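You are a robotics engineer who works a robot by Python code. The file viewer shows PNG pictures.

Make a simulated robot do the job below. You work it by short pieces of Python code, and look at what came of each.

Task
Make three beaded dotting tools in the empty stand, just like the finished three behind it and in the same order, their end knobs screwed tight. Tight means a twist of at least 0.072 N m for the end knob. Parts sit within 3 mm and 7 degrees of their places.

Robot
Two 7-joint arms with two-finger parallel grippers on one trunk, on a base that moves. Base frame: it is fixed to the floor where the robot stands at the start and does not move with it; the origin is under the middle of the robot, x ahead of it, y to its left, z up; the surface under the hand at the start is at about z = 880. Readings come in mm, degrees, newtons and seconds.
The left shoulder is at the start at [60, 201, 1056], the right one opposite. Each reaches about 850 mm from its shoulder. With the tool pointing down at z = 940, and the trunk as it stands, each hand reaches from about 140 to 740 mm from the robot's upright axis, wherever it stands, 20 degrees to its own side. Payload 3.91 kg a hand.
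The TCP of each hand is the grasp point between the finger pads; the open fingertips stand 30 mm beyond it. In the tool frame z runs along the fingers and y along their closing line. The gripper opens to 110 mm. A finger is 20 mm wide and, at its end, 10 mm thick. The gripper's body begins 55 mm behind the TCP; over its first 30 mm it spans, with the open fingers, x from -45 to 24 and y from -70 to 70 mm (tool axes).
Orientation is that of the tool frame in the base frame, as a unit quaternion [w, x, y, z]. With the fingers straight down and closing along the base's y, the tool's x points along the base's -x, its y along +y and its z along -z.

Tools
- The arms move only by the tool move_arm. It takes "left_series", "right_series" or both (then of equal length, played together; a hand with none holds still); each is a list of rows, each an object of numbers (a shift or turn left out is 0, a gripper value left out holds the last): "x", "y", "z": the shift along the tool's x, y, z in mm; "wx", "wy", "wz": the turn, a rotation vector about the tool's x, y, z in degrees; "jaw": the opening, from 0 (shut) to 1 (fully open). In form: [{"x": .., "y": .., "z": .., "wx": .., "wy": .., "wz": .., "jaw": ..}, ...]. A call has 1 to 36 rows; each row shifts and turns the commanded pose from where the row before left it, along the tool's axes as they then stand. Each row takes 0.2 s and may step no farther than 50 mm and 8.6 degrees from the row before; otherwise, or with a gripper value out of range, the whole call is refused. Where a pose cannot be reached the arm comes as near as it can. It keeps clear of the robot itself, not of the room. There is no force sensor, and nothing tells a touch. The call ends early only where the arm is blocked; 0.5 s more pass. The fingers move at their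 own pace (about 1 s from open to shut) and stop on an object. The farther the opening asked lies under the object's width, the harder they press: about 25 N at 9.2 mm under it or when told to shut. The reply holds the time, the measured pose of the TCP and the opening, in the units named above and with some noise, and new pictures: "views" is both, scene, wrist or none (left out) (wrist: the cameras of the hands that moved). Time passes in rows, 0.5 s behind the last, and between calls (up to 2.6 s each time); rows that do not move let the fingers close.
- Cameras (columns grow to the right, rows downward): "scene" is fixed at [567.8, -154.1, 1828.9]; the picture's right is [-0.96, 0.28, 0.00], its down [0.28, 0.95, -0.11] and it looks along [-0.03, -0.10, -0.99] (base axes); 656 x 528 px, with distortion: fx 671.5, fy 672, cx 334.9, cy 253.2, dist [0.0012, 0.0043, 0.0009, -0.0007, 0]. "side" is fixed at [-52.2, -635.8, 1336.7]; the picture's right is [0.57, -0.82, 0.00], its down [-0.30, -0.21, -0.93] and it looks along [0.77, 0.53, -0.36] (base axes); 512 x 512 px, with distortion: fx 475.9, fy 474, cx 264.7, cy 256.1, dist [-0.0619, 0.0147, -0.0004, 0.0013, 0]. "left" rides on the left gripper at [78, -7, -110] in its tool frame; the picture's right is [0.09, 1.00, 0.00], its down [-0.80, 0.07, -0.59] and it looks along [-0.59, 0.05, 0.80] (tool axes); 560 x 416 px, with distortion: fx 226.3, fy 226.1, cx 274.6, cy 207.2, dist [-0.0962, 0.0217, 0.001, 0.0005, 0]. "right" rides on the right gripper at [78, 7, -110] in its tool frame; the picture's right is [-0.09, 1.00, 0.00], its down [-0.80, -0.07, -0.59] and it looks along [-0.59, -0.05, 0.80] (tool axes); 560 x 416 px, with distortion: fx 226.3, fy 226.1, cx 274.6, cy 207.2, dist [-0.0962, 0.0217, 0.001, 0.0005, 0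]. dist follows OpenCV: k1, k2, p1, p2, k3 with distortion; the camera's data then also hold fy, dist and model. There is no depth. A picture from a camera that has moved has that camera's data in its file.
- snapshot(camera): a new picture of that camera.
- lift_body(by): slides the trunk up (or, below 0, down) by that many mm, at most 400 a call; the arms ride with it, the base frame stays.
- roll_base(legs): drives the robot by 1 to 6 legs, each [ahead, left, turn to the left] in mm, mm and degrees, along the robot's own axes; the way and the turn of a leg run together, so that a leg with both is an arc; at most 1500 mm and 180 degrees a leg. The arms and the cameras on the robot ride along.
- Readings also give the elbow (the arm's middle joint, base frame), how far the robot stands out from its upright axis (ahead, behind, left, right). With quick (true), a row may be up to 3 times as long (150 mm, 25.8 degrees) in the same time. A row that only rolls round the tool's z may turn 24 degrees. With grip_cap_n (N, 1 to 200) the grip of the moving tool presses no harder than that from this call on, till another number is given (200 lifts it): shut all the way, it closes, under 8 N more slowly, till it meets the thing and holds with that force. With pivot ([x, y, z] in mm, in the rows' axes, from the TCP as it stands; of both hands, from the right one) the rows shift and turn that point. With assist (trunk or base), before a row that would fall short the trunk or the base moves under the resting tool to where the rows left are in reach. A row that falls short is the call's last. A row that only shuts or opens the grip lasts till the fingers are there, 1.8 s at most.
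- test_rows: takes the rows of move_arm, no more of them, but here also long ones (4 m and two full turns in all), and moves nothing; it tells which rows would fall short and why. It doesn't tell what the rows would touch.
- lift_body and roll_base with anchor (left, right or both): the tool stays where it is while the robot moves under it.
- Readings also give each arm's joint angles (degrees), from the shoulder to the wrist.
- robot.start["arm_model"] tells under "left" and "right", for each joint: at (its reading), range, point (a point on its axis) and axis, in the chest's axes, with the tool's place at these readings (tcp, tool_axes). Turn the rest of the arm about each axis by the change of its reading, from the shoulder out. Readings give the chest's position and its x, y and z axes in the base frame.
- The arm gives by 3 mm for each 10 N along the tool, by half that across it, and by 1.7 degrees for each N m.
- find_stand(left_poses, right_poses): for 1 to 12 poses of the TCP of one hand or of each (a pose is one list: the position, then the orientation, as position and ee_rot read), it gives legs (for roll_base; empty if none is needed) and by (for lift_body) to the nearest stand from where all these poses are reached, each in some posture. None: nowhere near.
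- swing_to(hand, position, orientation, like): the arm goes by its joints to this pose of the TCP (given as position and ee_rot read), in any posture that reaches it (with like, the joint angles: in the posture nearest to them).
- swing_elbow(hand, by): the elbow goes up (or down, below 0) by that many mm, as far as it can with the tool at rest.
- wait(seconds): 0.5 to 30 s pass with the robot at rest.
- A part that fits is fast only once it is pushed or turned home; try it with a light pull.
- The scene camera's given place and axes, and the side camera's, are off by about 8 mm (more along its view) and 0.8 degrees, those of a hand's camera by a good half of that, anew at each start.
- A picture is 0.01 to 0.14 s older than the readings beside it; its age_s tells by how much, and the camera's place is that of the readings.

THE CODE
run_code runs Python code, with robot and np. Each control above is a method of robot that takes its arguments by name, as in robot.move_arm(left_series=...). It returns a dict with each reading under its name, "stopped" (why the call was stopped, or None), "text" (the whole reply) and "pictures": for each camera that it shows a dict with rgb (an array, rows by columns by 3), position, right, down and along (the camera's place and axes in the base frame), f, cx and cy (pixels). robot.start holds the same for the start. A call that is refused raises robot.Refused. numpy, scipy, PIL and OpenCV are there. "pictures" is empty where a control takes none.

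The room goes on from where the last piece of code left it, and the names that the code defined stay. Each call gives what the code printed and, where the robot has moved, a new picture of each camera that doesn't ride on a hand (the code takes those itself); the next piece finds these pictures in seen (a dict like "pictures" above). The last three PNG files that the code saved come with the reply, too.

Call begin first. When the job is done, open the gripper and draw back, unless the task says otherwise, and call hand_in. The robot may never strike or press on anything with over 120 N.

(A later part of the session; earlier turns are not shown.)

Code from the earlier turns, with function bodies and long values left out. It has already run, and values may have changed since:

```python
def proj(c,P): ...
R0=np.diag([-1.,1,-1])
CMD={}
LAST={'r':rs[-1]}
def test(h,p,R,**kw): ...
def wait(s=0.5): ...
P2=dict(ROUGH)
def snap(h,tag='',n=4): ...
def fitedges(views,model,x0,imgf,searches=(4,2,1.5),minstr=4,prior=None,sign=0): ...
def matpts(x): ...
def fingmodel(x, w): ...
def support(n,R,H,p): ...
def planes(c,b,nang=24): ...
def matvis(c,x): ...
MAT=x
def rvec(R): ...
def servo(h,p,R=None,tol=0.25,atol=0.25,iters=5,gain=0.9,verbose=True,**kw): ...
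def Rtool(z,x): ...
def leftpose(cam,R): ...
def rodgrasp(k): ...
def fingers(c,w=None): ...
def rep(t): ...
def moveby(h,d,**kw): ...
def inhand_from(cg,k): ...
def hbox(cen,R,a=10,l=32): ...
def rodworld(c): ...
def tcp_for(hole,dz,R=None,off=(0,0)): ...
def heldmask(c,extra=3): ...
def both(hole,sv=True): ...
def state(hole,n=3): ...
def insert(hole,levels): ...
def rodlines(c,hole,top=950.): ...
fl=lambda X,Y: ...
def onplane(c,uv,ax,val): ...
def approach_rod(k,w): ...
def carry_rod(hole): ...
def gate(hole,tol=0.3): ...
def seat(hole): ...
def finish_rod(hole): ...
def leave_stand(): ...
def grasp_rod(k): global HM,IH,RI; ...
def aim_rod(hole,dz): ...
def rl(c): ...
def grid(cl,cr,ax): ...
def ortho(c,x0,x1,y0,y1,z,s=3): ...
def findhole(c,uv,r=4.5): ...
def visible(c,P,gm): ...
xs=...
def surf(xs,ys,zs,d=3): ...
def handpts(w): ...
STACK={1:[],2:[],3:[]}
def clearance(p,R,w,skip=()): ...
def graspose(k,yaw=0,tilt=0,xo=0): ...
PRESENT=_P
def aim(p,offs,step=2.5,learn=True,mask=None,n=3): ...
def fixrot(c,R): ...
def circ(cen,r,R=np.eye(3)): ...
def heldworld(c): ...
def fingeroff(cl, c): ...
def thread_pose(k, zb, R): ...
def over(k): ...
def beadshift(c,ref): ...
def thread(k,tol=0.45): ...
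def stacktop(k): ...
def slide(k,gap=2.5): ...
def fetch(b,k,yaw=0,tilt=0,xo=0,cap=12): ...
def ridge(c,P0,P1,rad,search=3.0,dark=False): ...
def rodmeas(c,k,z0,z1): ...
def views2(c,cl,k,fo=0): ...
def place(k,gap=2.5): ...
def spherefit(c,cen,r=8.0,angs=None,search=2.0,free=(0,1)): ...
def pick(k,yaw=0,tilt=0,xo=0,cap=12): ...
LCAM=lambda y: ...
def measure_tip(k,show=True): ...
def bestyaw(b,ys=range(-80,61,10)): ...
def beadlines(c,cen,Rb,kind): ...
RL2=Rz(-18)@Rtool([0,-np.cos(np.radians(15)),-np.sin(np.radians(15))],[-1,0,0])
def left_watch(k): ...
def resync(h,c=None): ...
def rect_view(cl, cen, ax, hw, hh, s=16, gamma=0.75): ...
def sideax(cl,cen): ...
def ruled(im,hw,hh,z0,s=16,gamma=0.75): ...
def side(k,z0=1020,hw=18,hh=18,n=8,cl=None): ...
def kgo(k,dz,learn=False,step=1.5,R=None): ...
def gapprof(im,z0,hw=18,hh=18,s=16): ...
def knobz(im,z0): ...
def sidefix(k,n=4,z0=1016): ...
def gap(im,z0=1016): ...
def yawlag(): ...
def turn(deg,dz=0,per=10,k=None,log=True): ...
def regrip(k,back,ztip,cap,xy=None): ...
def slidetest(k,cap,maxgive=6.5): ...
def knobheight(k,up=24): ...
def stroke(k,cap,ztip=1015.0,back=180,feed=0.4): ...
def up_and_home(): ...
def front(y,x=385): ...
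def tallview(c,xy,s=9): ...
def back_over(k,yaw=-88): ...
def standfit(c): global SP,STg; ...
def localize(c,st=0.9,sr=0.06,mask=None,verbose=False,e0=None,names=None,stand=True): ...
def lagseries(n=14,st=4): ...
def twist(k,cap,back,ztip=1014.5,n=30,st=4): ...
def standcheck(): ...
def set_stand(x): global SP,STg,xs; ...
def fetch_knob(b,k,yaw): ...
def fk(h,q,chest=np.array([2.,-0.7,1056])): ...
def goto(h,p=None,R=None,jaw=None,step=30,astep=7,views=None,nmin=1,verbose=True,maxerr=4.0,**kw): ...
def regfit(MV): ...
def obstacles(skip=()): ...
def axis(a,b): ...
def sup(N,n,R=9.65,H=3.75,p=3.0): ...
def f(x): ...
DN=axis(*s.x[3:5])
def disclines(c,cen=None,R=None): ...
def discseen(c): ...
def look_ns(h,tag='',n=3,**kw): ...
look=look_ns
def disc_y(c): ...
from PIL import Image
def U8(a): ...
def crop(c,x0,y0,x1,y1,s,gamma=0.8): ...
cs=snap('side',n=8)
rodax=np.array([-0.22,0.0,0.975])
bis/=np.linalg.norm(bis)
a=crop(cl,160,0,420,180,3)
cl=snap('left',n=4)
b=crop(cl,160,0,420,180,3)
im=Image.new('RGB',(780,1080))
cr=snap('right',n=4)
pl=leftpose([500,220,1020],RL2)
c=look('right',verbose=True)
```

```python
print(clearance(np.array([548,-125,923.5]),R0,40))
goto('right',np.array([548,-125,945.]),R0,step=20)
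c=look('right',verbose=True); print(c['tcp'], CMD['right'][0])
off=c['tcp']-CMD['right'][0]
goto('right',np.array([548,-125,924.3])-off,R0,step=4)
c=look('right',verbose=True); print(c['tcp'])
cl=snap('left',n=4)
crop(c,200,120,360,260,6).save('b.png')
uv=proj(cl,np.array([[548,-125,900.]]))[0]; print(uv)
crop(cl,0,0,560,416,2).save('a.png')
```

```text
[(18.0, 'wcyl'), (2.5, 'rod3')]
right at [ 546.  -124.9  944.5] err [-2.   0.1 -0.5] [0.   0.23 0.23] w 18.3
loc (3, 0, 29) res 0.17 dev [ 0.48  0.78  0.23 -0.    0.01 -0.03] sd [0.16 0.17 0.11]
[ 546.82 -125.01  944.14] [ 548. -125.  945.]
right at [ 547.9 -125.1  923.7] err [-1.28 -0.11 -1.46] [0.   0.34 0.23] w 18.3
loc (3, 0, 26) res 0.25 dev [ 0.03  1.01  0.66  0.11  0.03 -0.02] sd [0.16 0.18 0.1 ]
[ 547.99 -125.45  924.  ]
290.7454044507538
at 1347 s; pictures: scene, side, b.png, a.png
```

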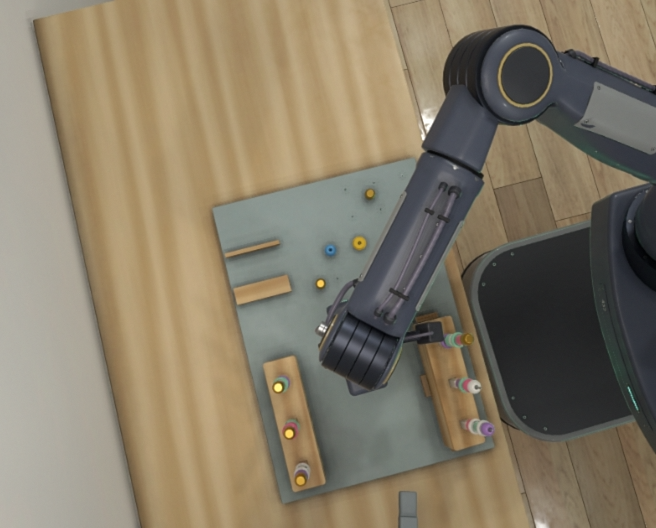

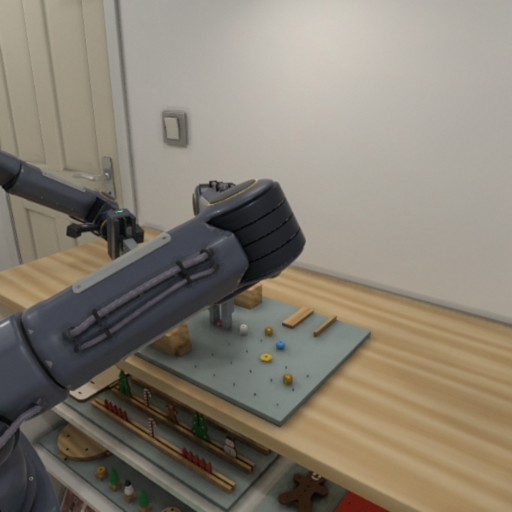

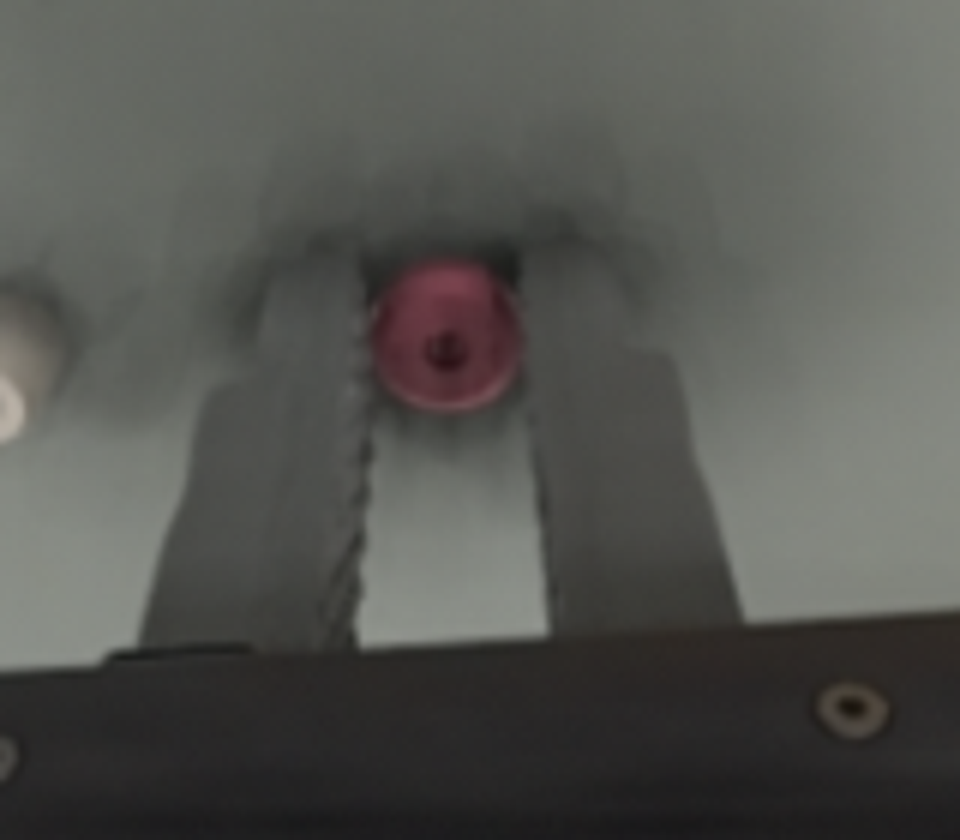

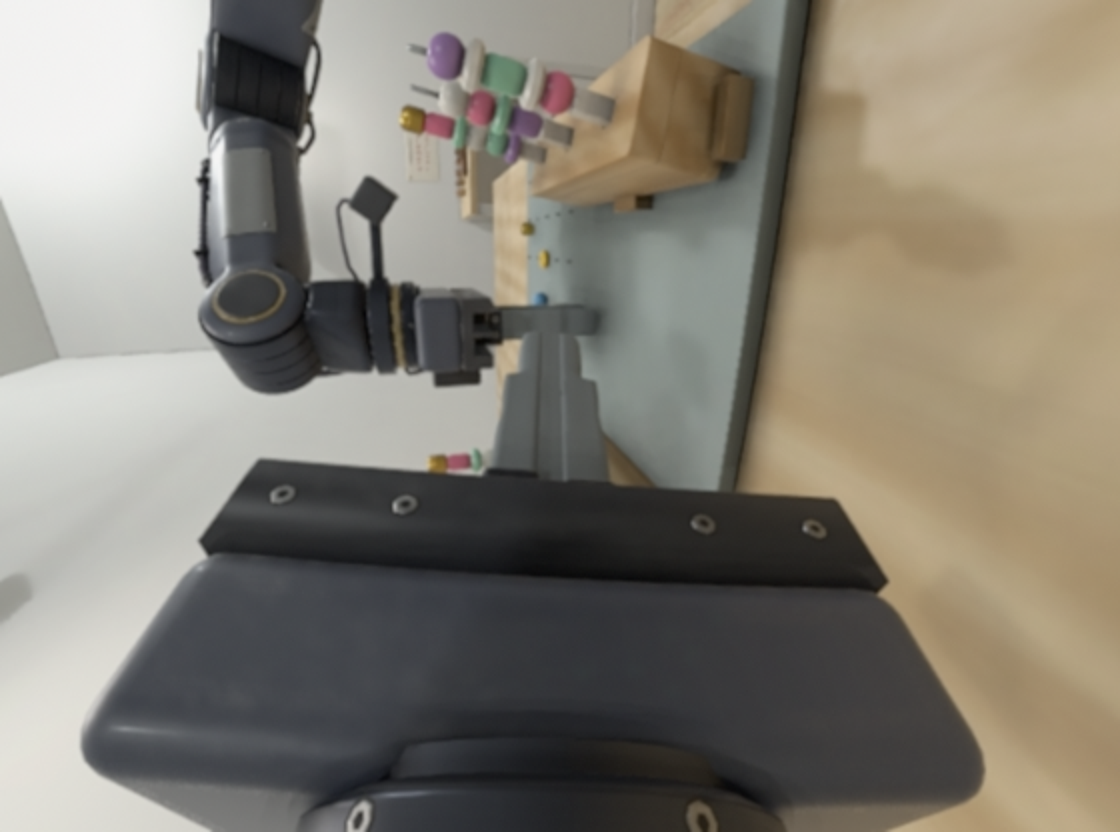

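```python
moveby('right',np.array([0,0,-1.0]),step=1)
goto('right',jaw=30/110)
wait(0.5)
moveby('right',np.array([0,0,40.]),step=12)
P2['pd']=np.array([548.0,-125.4,895.9]); PRESENT.add('pd')
c=look('right',verbose=True)
uv=proj(c,P2['pd']); print(uv)
crop(c,200,100,360,260,6).save('b.png')
cl=look('left',n=8,verbose=True)
crop(cl,180,0,420,140,6).rotate(-90,expand=True).save('a.png')
```

```text
right at [ 546.8 -124.   923.2] err [-2.38  0.99 -0.96] [0.   0.34 0.23] w 30.3
loc (3, 0, 33) res 0.18 dev [-0.01 -0.8   1.2   0.04  0.01  0.02] sd [0.16 0.18 0.11]
[273.72 152.58]
loc (2, 0, 19) res 0.30 dev [-0.48  0.24 -0.93  0.04 -0.   -0.  ] sd [0.35 0.84 0.43]
at 1351 s; pictures: scene, side, b.png, a.png
```

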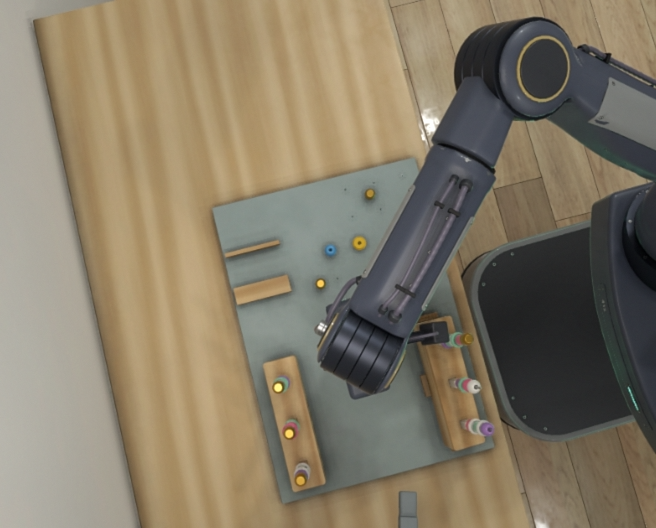

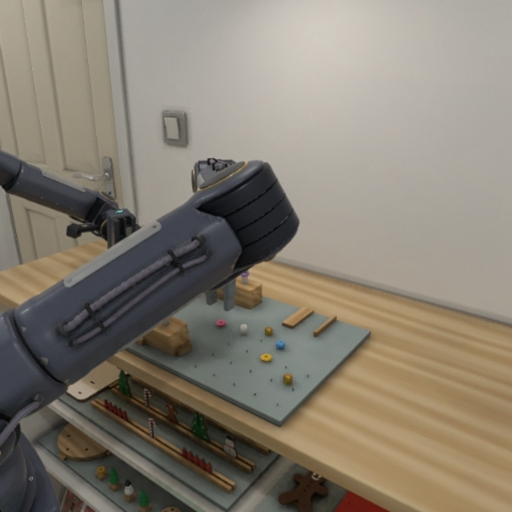

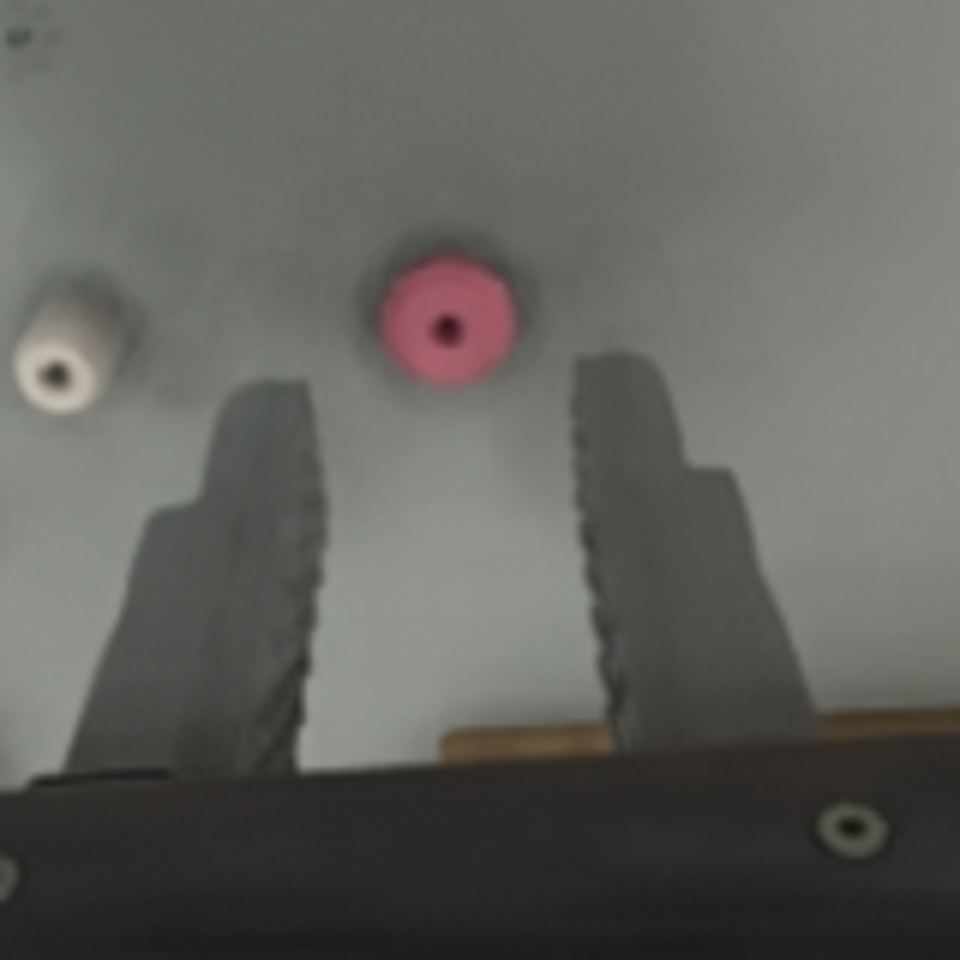

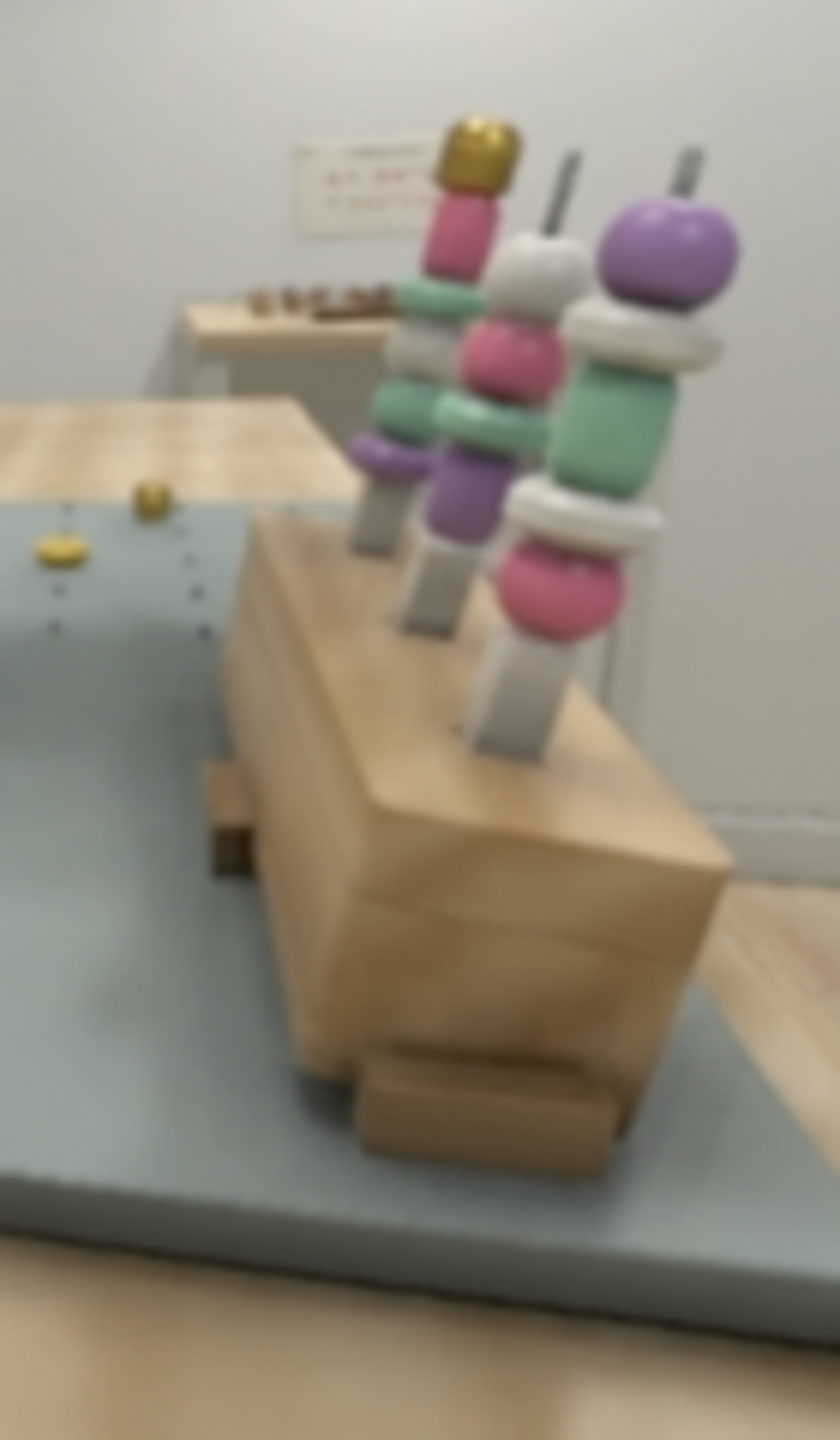

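```python
VS=[]
VS.append(look('left',n=8,verbose=True))
goto('right',np.array([548,-125,1080.]),R0,step=25)
goto('right',np.array([500,-45,1080.]),R0,step=25)
VS.append(look('right',n=8,verbose=True))
goto('right',np.array([440,-45,1085.]),R0,step=25)
VS.append(look('right',n=8,verbose=True))
print(xs, MAT)
from scipy.spatial.transform import Rotation as Rot
from scipy.optimize import least_squares
from scipy.ndimage import map_coordinates, gaussian_filter
SW,SL,SHT=xs[3],xs[4],41.9
def stand_T(q):
    # q: x,y,z of bottom centre, yaw, tilt (about own y; negative leans to -x), roll
    R=Rot.from_euler('ZYX',q[3:6],degrees=True).as_matrix()
    return np.array(q[:3]),R
def box_edges(w,l,h):
    E=[]
    sg=[-1,1]
    for s in sg:
        for t in [0,1]:
            E.append((np.array([s*w/2,-l/2,t*h]),np.array([s*w/2,l/2,t*h]),[np.array([s,0,0]),np.array([0,0,2*t-1])]))
            E.append((np.array([-w/2,s*l/2,t*h]),np.array([w/2,s*l/2,t*h]),[np.array([0,s,0]),np.array([0,0,2*t-1])]))
        for t in sg:
            E.append((np.array([s*w/2,t*l/2,0]),np.array([s*w/2,t*l/2,h]),[np.array([s,0,0]),np.array([0,t,0])]))
    return E
from PIL import ImageDraw
def draw_boxes(c,boxes,x0,y0,x1,y1,s,gamma=0.8):
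    im=crop(c,x0,y0,x1,y1,s,gamma); d=ImageDraw.Draw(im)
    for (p,R,w,l,h,col) in boxes:
        for a,b,ns in box_edges(w,l,h):
            m=p+R@((a+b)/2)
            if not any((R@n)@(np.array(c['position'])-m)>0 for n in ns): continue
            P=p+np.linspace(a,b,24)@R.T
            uv=proj(c,P); uv=(uv+0.5-[x0,y0])*s
            for u in uv: d.ellipse([u[0]-1,u[1]-1,u[0]+1,u[1]+1],fill=col)
    return im
BC=np.array([443.1,-44.2]); BY=-1.48
def blocks():
    R=Rot.from_euler('z',BY,degrees=True).as_matrix(); o=np.array([BC[0],BC[1],892.2]); out=[]
    for s in (-1,1):
        out.append((o+R@np.array([s*26.5,0,0]),R,8,30,10,(0,255,255)))
        out.append((o+R@np.array([0,s*89.5,0]),R,30,8,10,(0,255,255)))
    return out
q=np.array([443.1+1.5,-44.2,892.2+5,-1.48,-13.1,0])
p,R=stand_T(q)
B=[(p,R,SW,SL,SHT,(255,0,0))]+blocks()
draw_boxes(VS[0],B,180,0,420,140,6).rotate(-90,expand=True).save('a.png')
draw_boxes(VS[1],B,150,0,430,140,5).save('b.png')
draw_boxes(VS[2],B,150,40,430,200,5).save('c.png')
```

```text
loc (2, 0, 19) res 0.30 dev [-0.49  0.25 -0.95  0.04  0.   -0.  ] sd [0.35 0.85 0.43]
right at [ 548.  -124.9 1079. ] err [ 0.   0.1 -1. ] [0.   0.34 0.11] w 30.3
right at [ 497.4  -46.3 1077.8] err [-2.6 -1.3 -2.2] [-0.34  0.34  0.11] w 30.3
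loc (3, 0, 87) res 0.18 dev [ 1.02  0.07 -0.16 -0.   -0.   -0.03] sd [0.23 0.25 0.24]
right at [ 440.5  -46.1 1083.2] err [ 0.5 -1.1 -1.8] [0.11 0.11 0.11] w 30.3
loc (3, 0, 46) res 0.09 dev [ 1.09  1.25 -0.27  0.01 -0.01  0.03] sd [0.35 0.3  0.28]
[443.64 -44.34  -3.26  43.8  169.64] [ 545.49 -151.98  892.01   -1.45  299.22  418.67]
at 1355 s; pictures: scene, side, a.png, b.png, c.png
```

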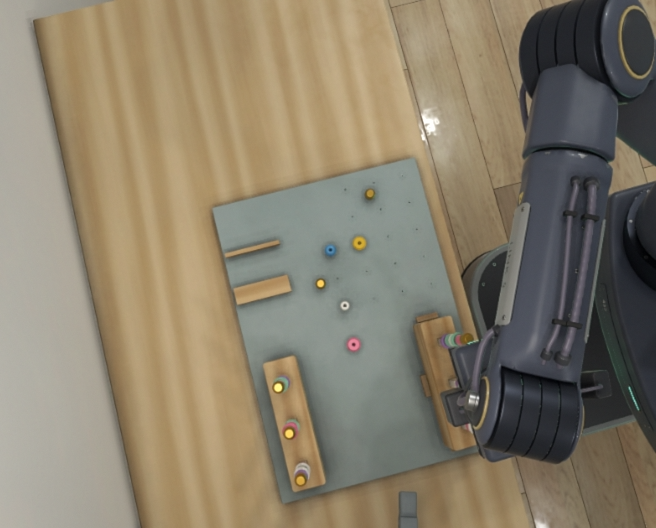

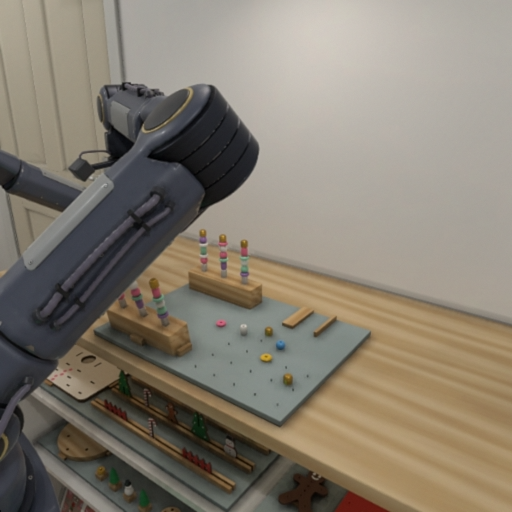

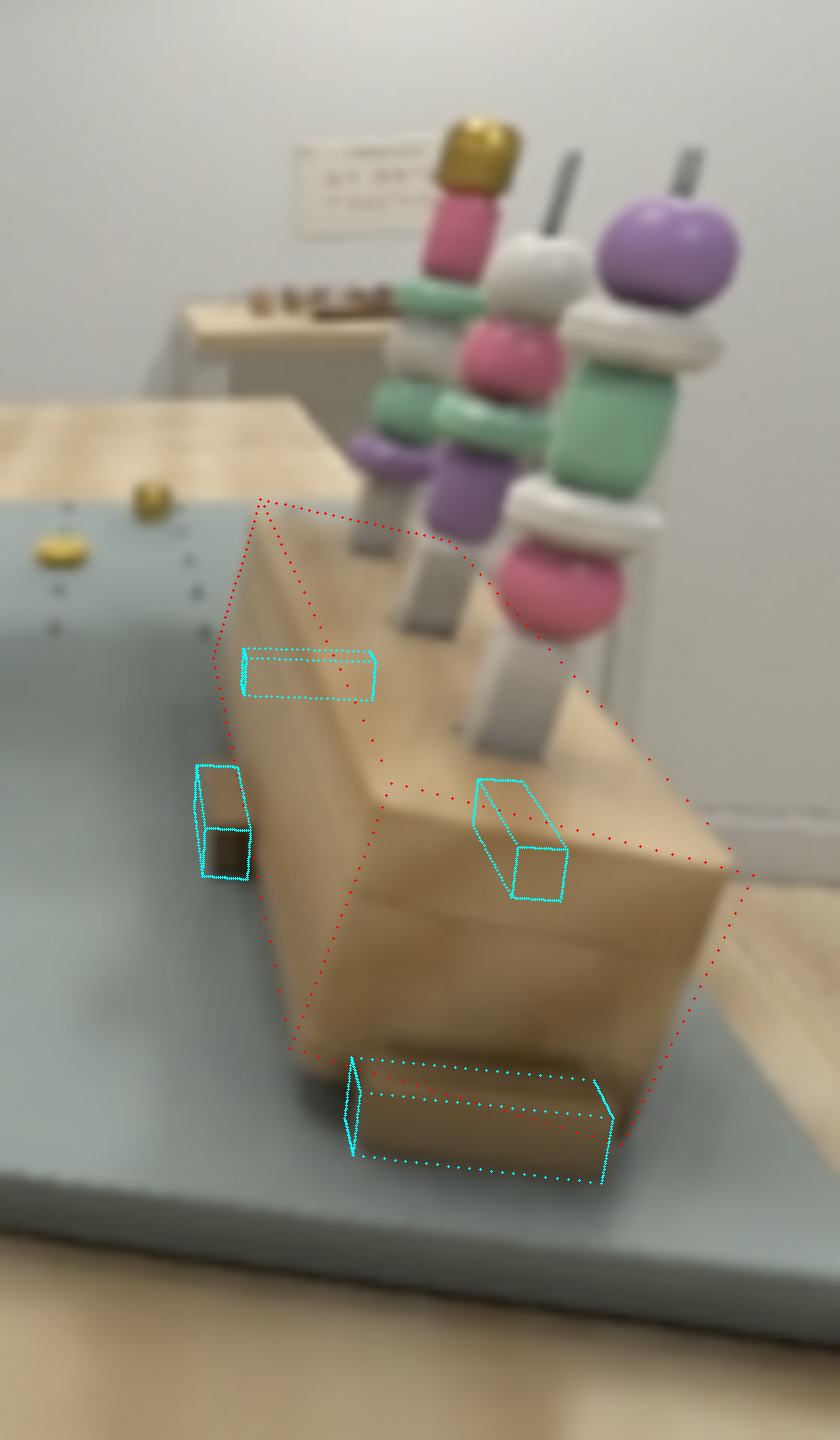

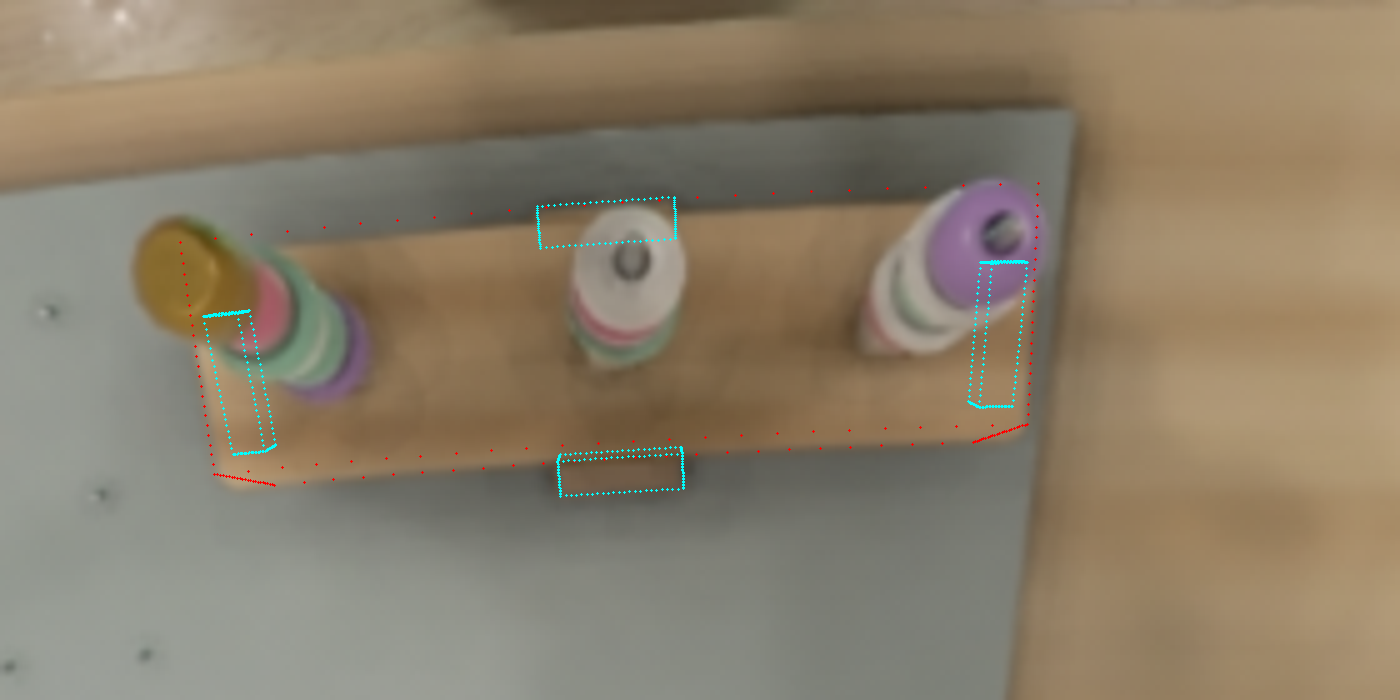

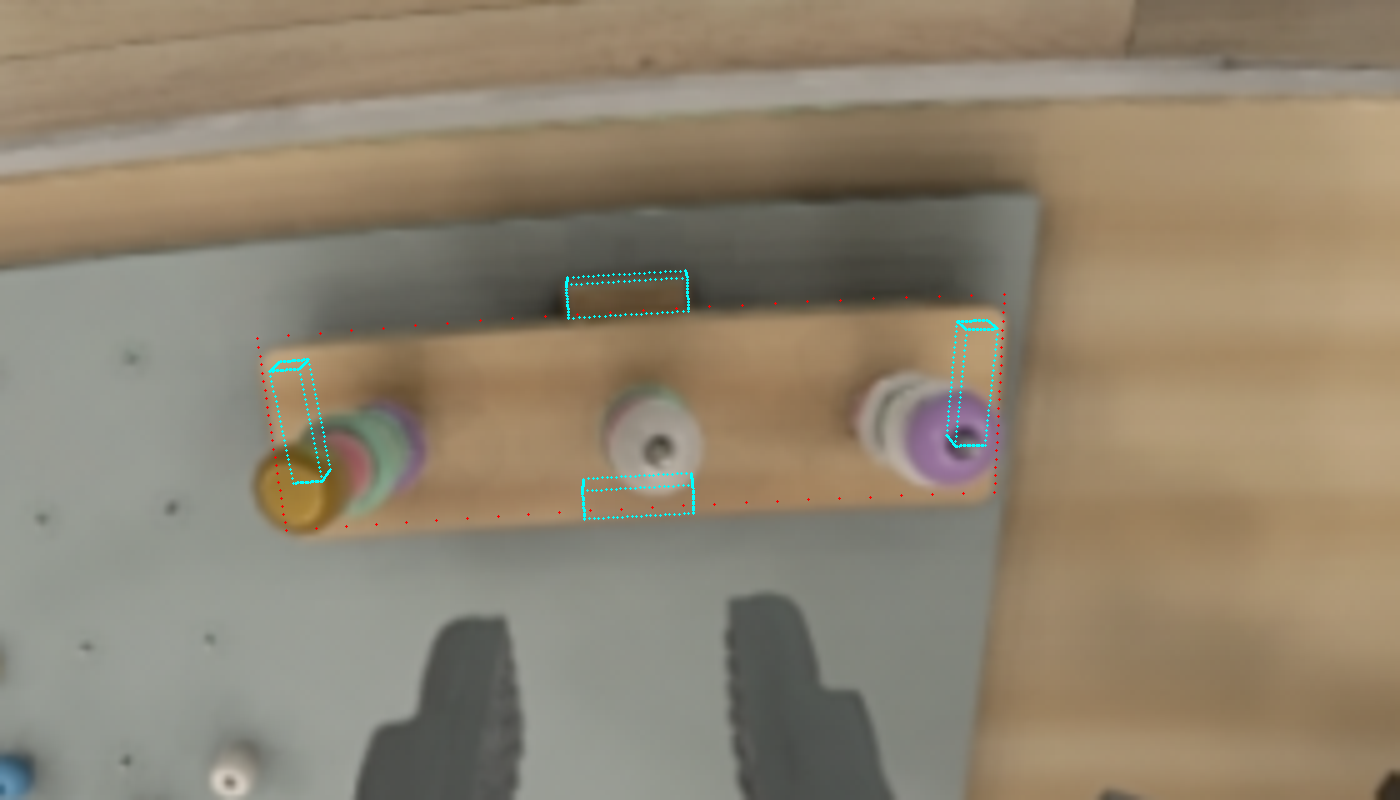

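```python
def edge_obs(c,p,R,w,l,h,rng=3.5,npts=30,thr=5):
    img=gaussian_filter(c['rgb'].astype(float),(0.5,0.5,0))
    H,W=img.shape[:2]; out=[]
    cam=np.array(c['position'])
    for a,b,ns in box_edges(w,l,h):
        m=p+R@((a+b)/2)
        vis=[(R@n)@(cam-m)/np.linalg.norm(cam-m) for n in ns]
        if not (max(vis)>0.05 and min(vis)<0): continue   # silhouette only
        L=np.linalg.norm(b-a); n=max(4,int(L/4))
        for t in np.linspace(0.08,0.92,n):
            X=a+(b-a)*t
            u=proj(c,p+R@X); u2=proj(c,p+R@(X+(b-a)/L))
            if not(6<u[0]<W-6 and 6<u[1]<H-6): continue
            tg=(u2-u); 
            if np.linalg.norm(tg)<0.15: continue
            tg/=np.linalg.norm(tg); nr=np.array([-tg[1],tg[0]])
            if nr@(u-proj(c,p+R@np.array([0,0,h/2])))<0: nr=-nr
            ss=np.arange(-rng-1,rng+1.01,0.25); pts=u+ss[:,None]*nr
            col=np.stack([map_coordinates(img[...,k],[pts[:,1],pts[:,0]],order=3) for k in range(3)],1)
            f=col[:,0]-col[:,2]            # wood is warm, mat is grey
            g=-np.gradient(f,ss); i=np.argmax(g[4:-4])+4
            if g[i]<thr or i in(4,len(ss)-5): continue
            fin,fout=f[max(0,i-8)],f[min(len(f)-1,i+8)]
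            if fin<25 or fout>22: continue
            lo,hi=max(0,i-6),min(len(ss),i+7); wg=np.clip(g[lo:hi],0,None)**2
            s0=(ss[lo:hi]*wg).sum()/wg.sum()
            out.append((X,u+s0*nr,nr))
    return out
def fit_stand(views,q,iters=4,verbose=True):
    q=np.array(q,float); q0=q.copy()
    for it in range(iters):
        p,R=stand_T(q)
        O=[edge_obs(c,p,R,SW,SL,SHT,rng=4 if it<2 else 2.5) for c in views]
        def res(q):
            p,R=stand_T(q); r=[]
            for c,o in zip(views,O):
                if not o: continue
                X=np.array([k[0] for k in o]); U=np.array([k[1] for k in o]); N=np.array([k[2] for k in o])
                r.append(((np.atleast_2d(proj(c,p+X@R.T))-U)*N).sum(1))
            r.append((q-q0)*0.02)
            return np.concatenate(r)
        s=least_squares(res,q,loss='soft_l1',f_scale=0.3); q=s.x
    r=res(q)
    if verbose: print('q',q.round(2),'n',[len(o) for o in O],'rms',np.sqrt(np.mean(r**2)).round(2),'sd',(np.sqrt(np.diag(np.linalg.inv(s.jac.T@s.jac)))*0.3).round(2))
    return q
q=fit_stand(VS,[444.6,-44.2,896,-1.5,-10,0])
p,R=stand_T(q)
Rb=Rot.from_euler('z',BY,degrees=True).as_matrix(); ob=np.array([BC[0],BC[1],892.2])
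for nm,X in [('frontbot',[-22,0,0]),('rearbot',[22,0,0]),('rearbot+15',[22,15,0]),('rearbot-15',[22,-15,0]),('fb+85',[-22,85,0]),('fb-85',[-22,-85,0])]:
    print(nm,(Rb.T@(p+R@np.array(X,float)-ob)).round(2))
B=[(p,R,SW,SL,SHT,(255,0,0))]+blocks()
draw_boxes(VS[0],B,180,0,420,140,6).rotate(-90,expand=True).save('a.png')
draw_boxes(VS[1],B,150,0,430,140,5).save('b.png')
```

```text
q [444.72 -43.95 897.54  -1.42  -9.31   0.  ] n [65, 80, 105] rms 0.63 sd [0.11 0.1  0.13 0.04 0.18 0.17]
frontbot [-20.09   0.27   1.78]
rearbot [23.33  0.32  8.9 ]
rearbot+15 [23.31 15.32  8.9 ]
rearbot-15 [ 23.34 -14.68   8.9 ]
fb+85 [-20.18  85.27   1.78]
fb-85 [-20.01 -84.73   1.78]
at 1355 s; pictures: a.png, b.png
```

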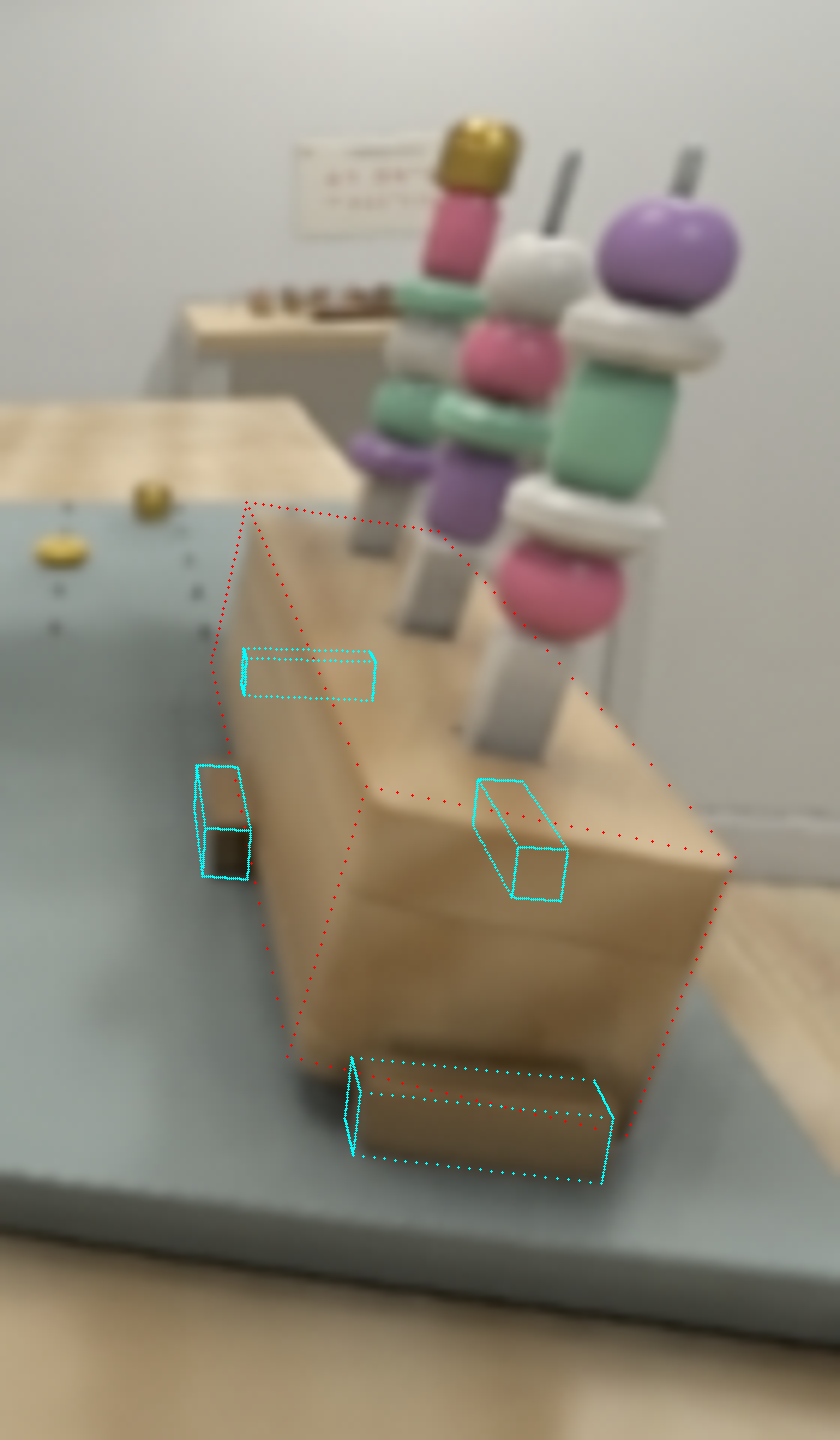

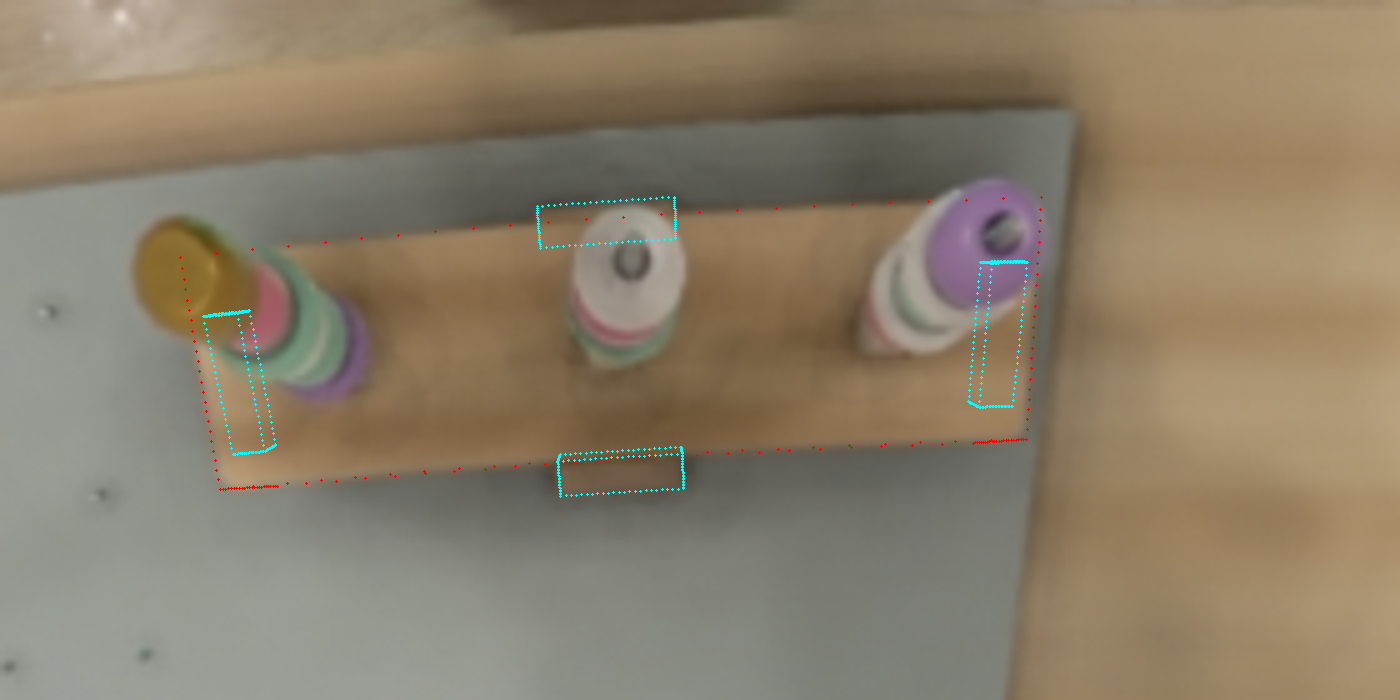

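```python
a=np.radians(25)
RP=Rb@np.array([[-np.cos(a),0,-np.sin(a)],[0,1,0],[np.sin(a),0,-np.cos(a)]])
print(RP, np.linalg.det(RP))
p,R=stand_T(q)
CT=p+R@np.array([17,0,SHT]); print('contact',CT)
pP=CT-RP@np.array([-10,0,30.]); print('tcp',pP)
print(test('right',pP+[30,0,100],RP)); print(test('right',pP,RP))
goto('right',np.array([500,-44.5,1085.]),R0,jaw=36/110,step=25)
goto('right',np.array([500,-44.5,1070.]),RP,step=25,astep=5)
goto('right',pP+[20,0,30],RP,step=15)
goto('left',leftpose([490,170,1000],RL2),RL2,step=20)
c=look('right',verbose=True); print(c['tcp']-CMD['right'][0])
cl=look('left',n=4,verbose=True)
crop(c,120,0,440,260,4).save('b.png')
crop(cl,100,0,460,200,4).rotate(-90,expand=True).save('a.png')
```

```text
[[-0.91  0.03 -0.42]
 [ 0.02  1.    0.01]
 [ 0.42  0.   -0.91]] 1.0000000000000004
contact [454.72 -44.19 941.64]
tcp [458.33 -44.29 973.05]
every row is in reach
every row is in reach
right at [ 499.7  -44.  1082.9] err [-0.3  0.5 -2.1] [0.   0.57 0.11] w 36.3
right at [ 498.3  -46.5 1069.1] err [-1.7 -2.  -0.9] [-0.16  0.18  0.22] w 36.3
right at [ 477.7  -44.3 1002. ] err [-0.63 -0.01 -1.05] [-0.16  0.07  0.22] w 36.3
left at [534.9  41.8 966.8] err [1.15 1.   2.25] [-0.08  0.16  0.05] w 0.0
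loc (1, 0, 57) res 0.17 dev [ 1.24  0.3  -0.38  0.01  0.   -0.02] sd [0.22 0.26 0.26]
[-0.26 -0.96 -1.19]
loc (2, 0, 12) res 0.19 dev [-0.35  0.04 -1.21  0.02 -0.01 -0.01] sd [0.35 0.87 0.45]
at 1361 s; pictures: scene, side, b.png, a.png
```

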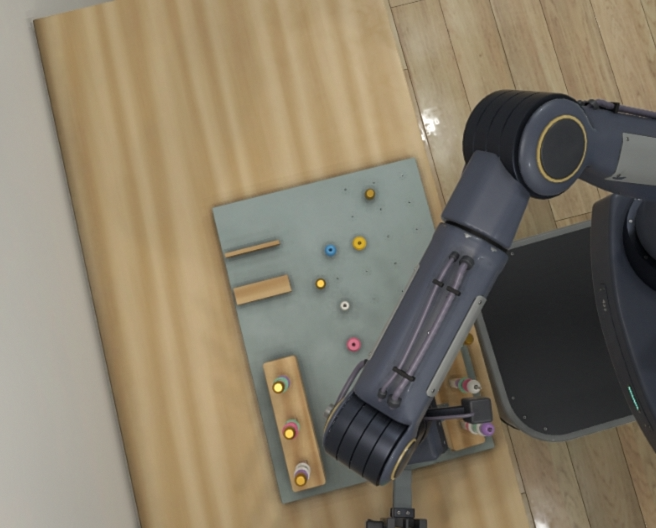

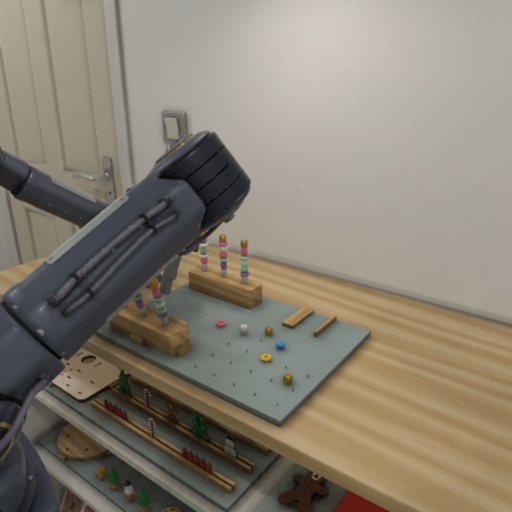

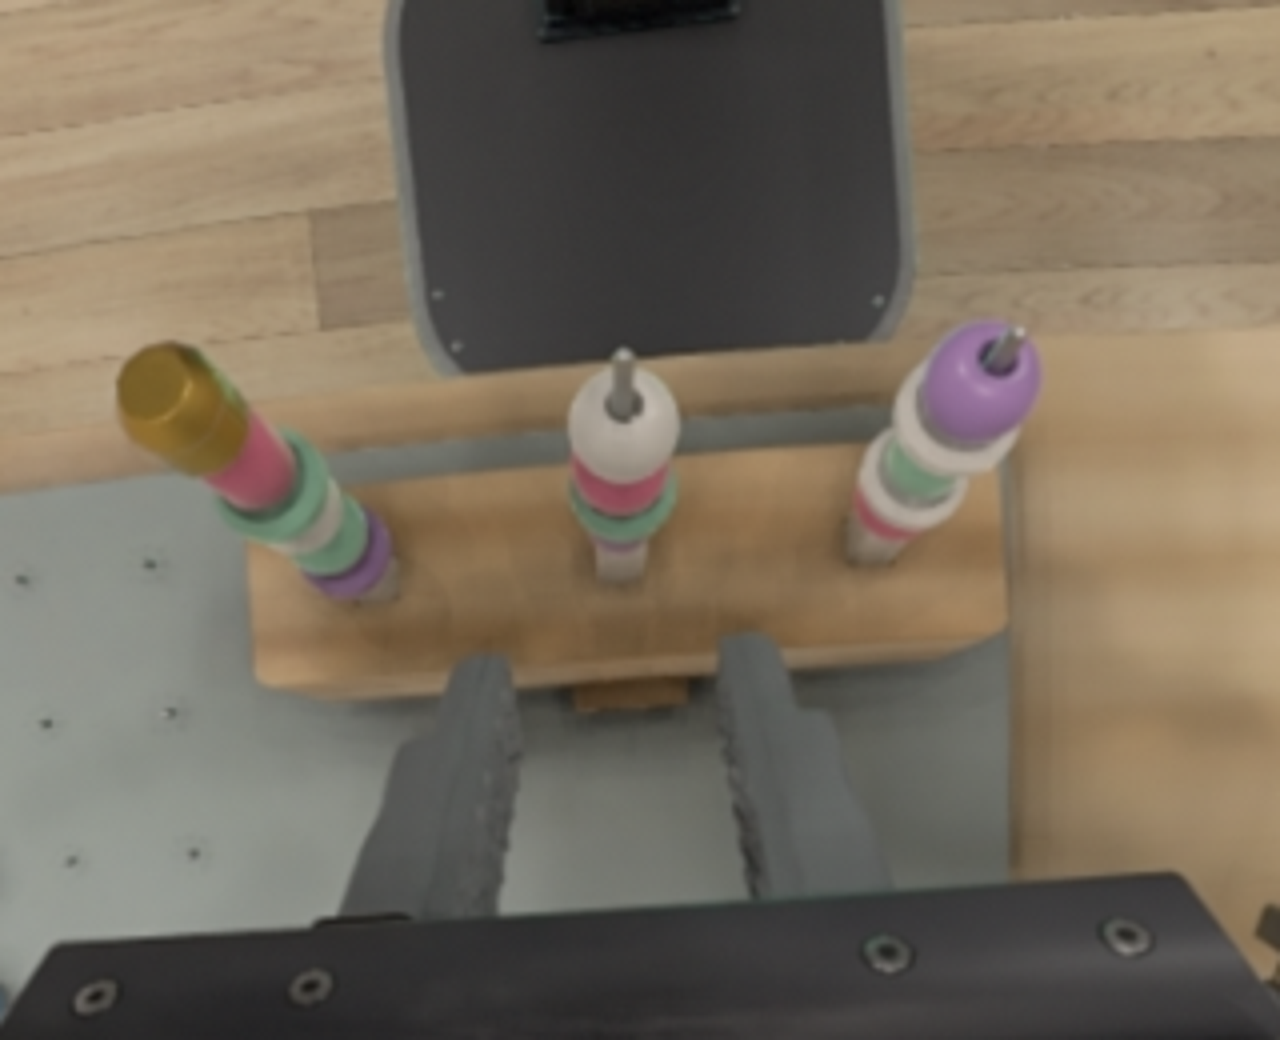

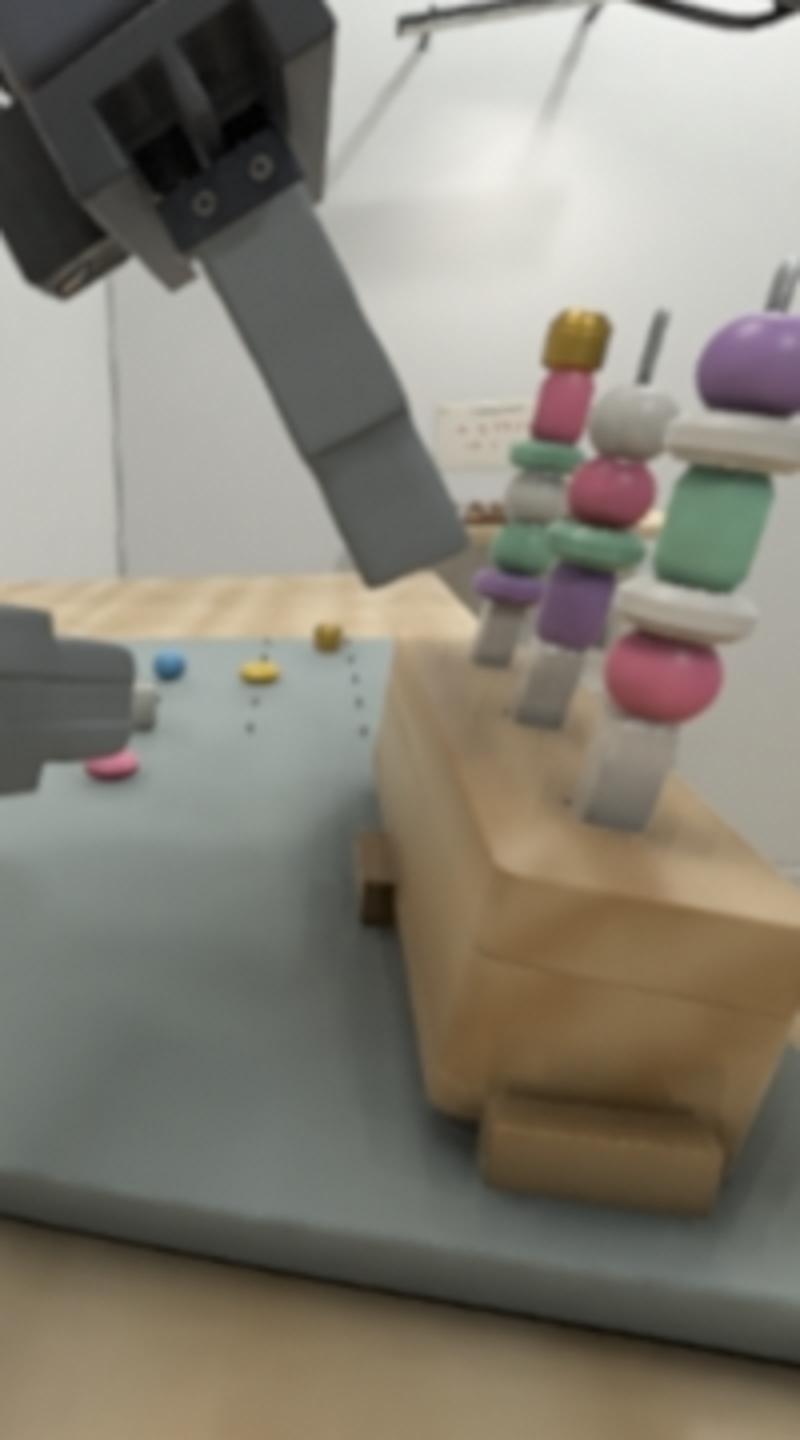

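```python
moveby('left',np.array([-6,22,0.]),step=15)
off=c['tcp']-CMD['right'][0]
goto('right',pP-off+[-1,0,10],RP,step=6)
c=look('right',verbose=True); off=c['tcp']-CMD['right'][0]; print(off)
goto('right',pP-off+[-2,0,2.5],RP,step=2)
c=look('right',verbose=True); print(c['tcp']-pP)
cl=look('left',n=4,verbose=True)
crop(c,120,0,440,260,4).save('b.png')
crop(cl,160,0,420,160,5).rotate(-90,expand=True).save('a.png')
```

```text
right at [455.4 -44.3 982.1] err [-2.19 -0.98 -2.15] [-0.16  0.07  0.22] w 36.3
loc (0, 0, 53) res 0.18 dev [ 2.17 -0.84 -0.48 -0.01  0.01 -0.06] sd [0.21 0.37 0.33]
[-0.6  -1.19 -0.88]
right at [455.1 -44.2 975.3] err [-1.84 -1.1  -1.13] [-0.16  0.07  0.22] w 36.3
loc (0, 0, 50) res 0.18 dev [ 2.11 -0.03 -1.1   0.    0.02 -0.04] sd [0.2  0.37 0.34]
[-2.06  0.09  2.12]
loc (1, 0, 17) res 0.20 dev [-1.37  0.02 -0.4   0.    0.   -0.03] sd [0.35 0.85 0.38]
at 1364 s; pictures: scene, side, b.png, a.png
```

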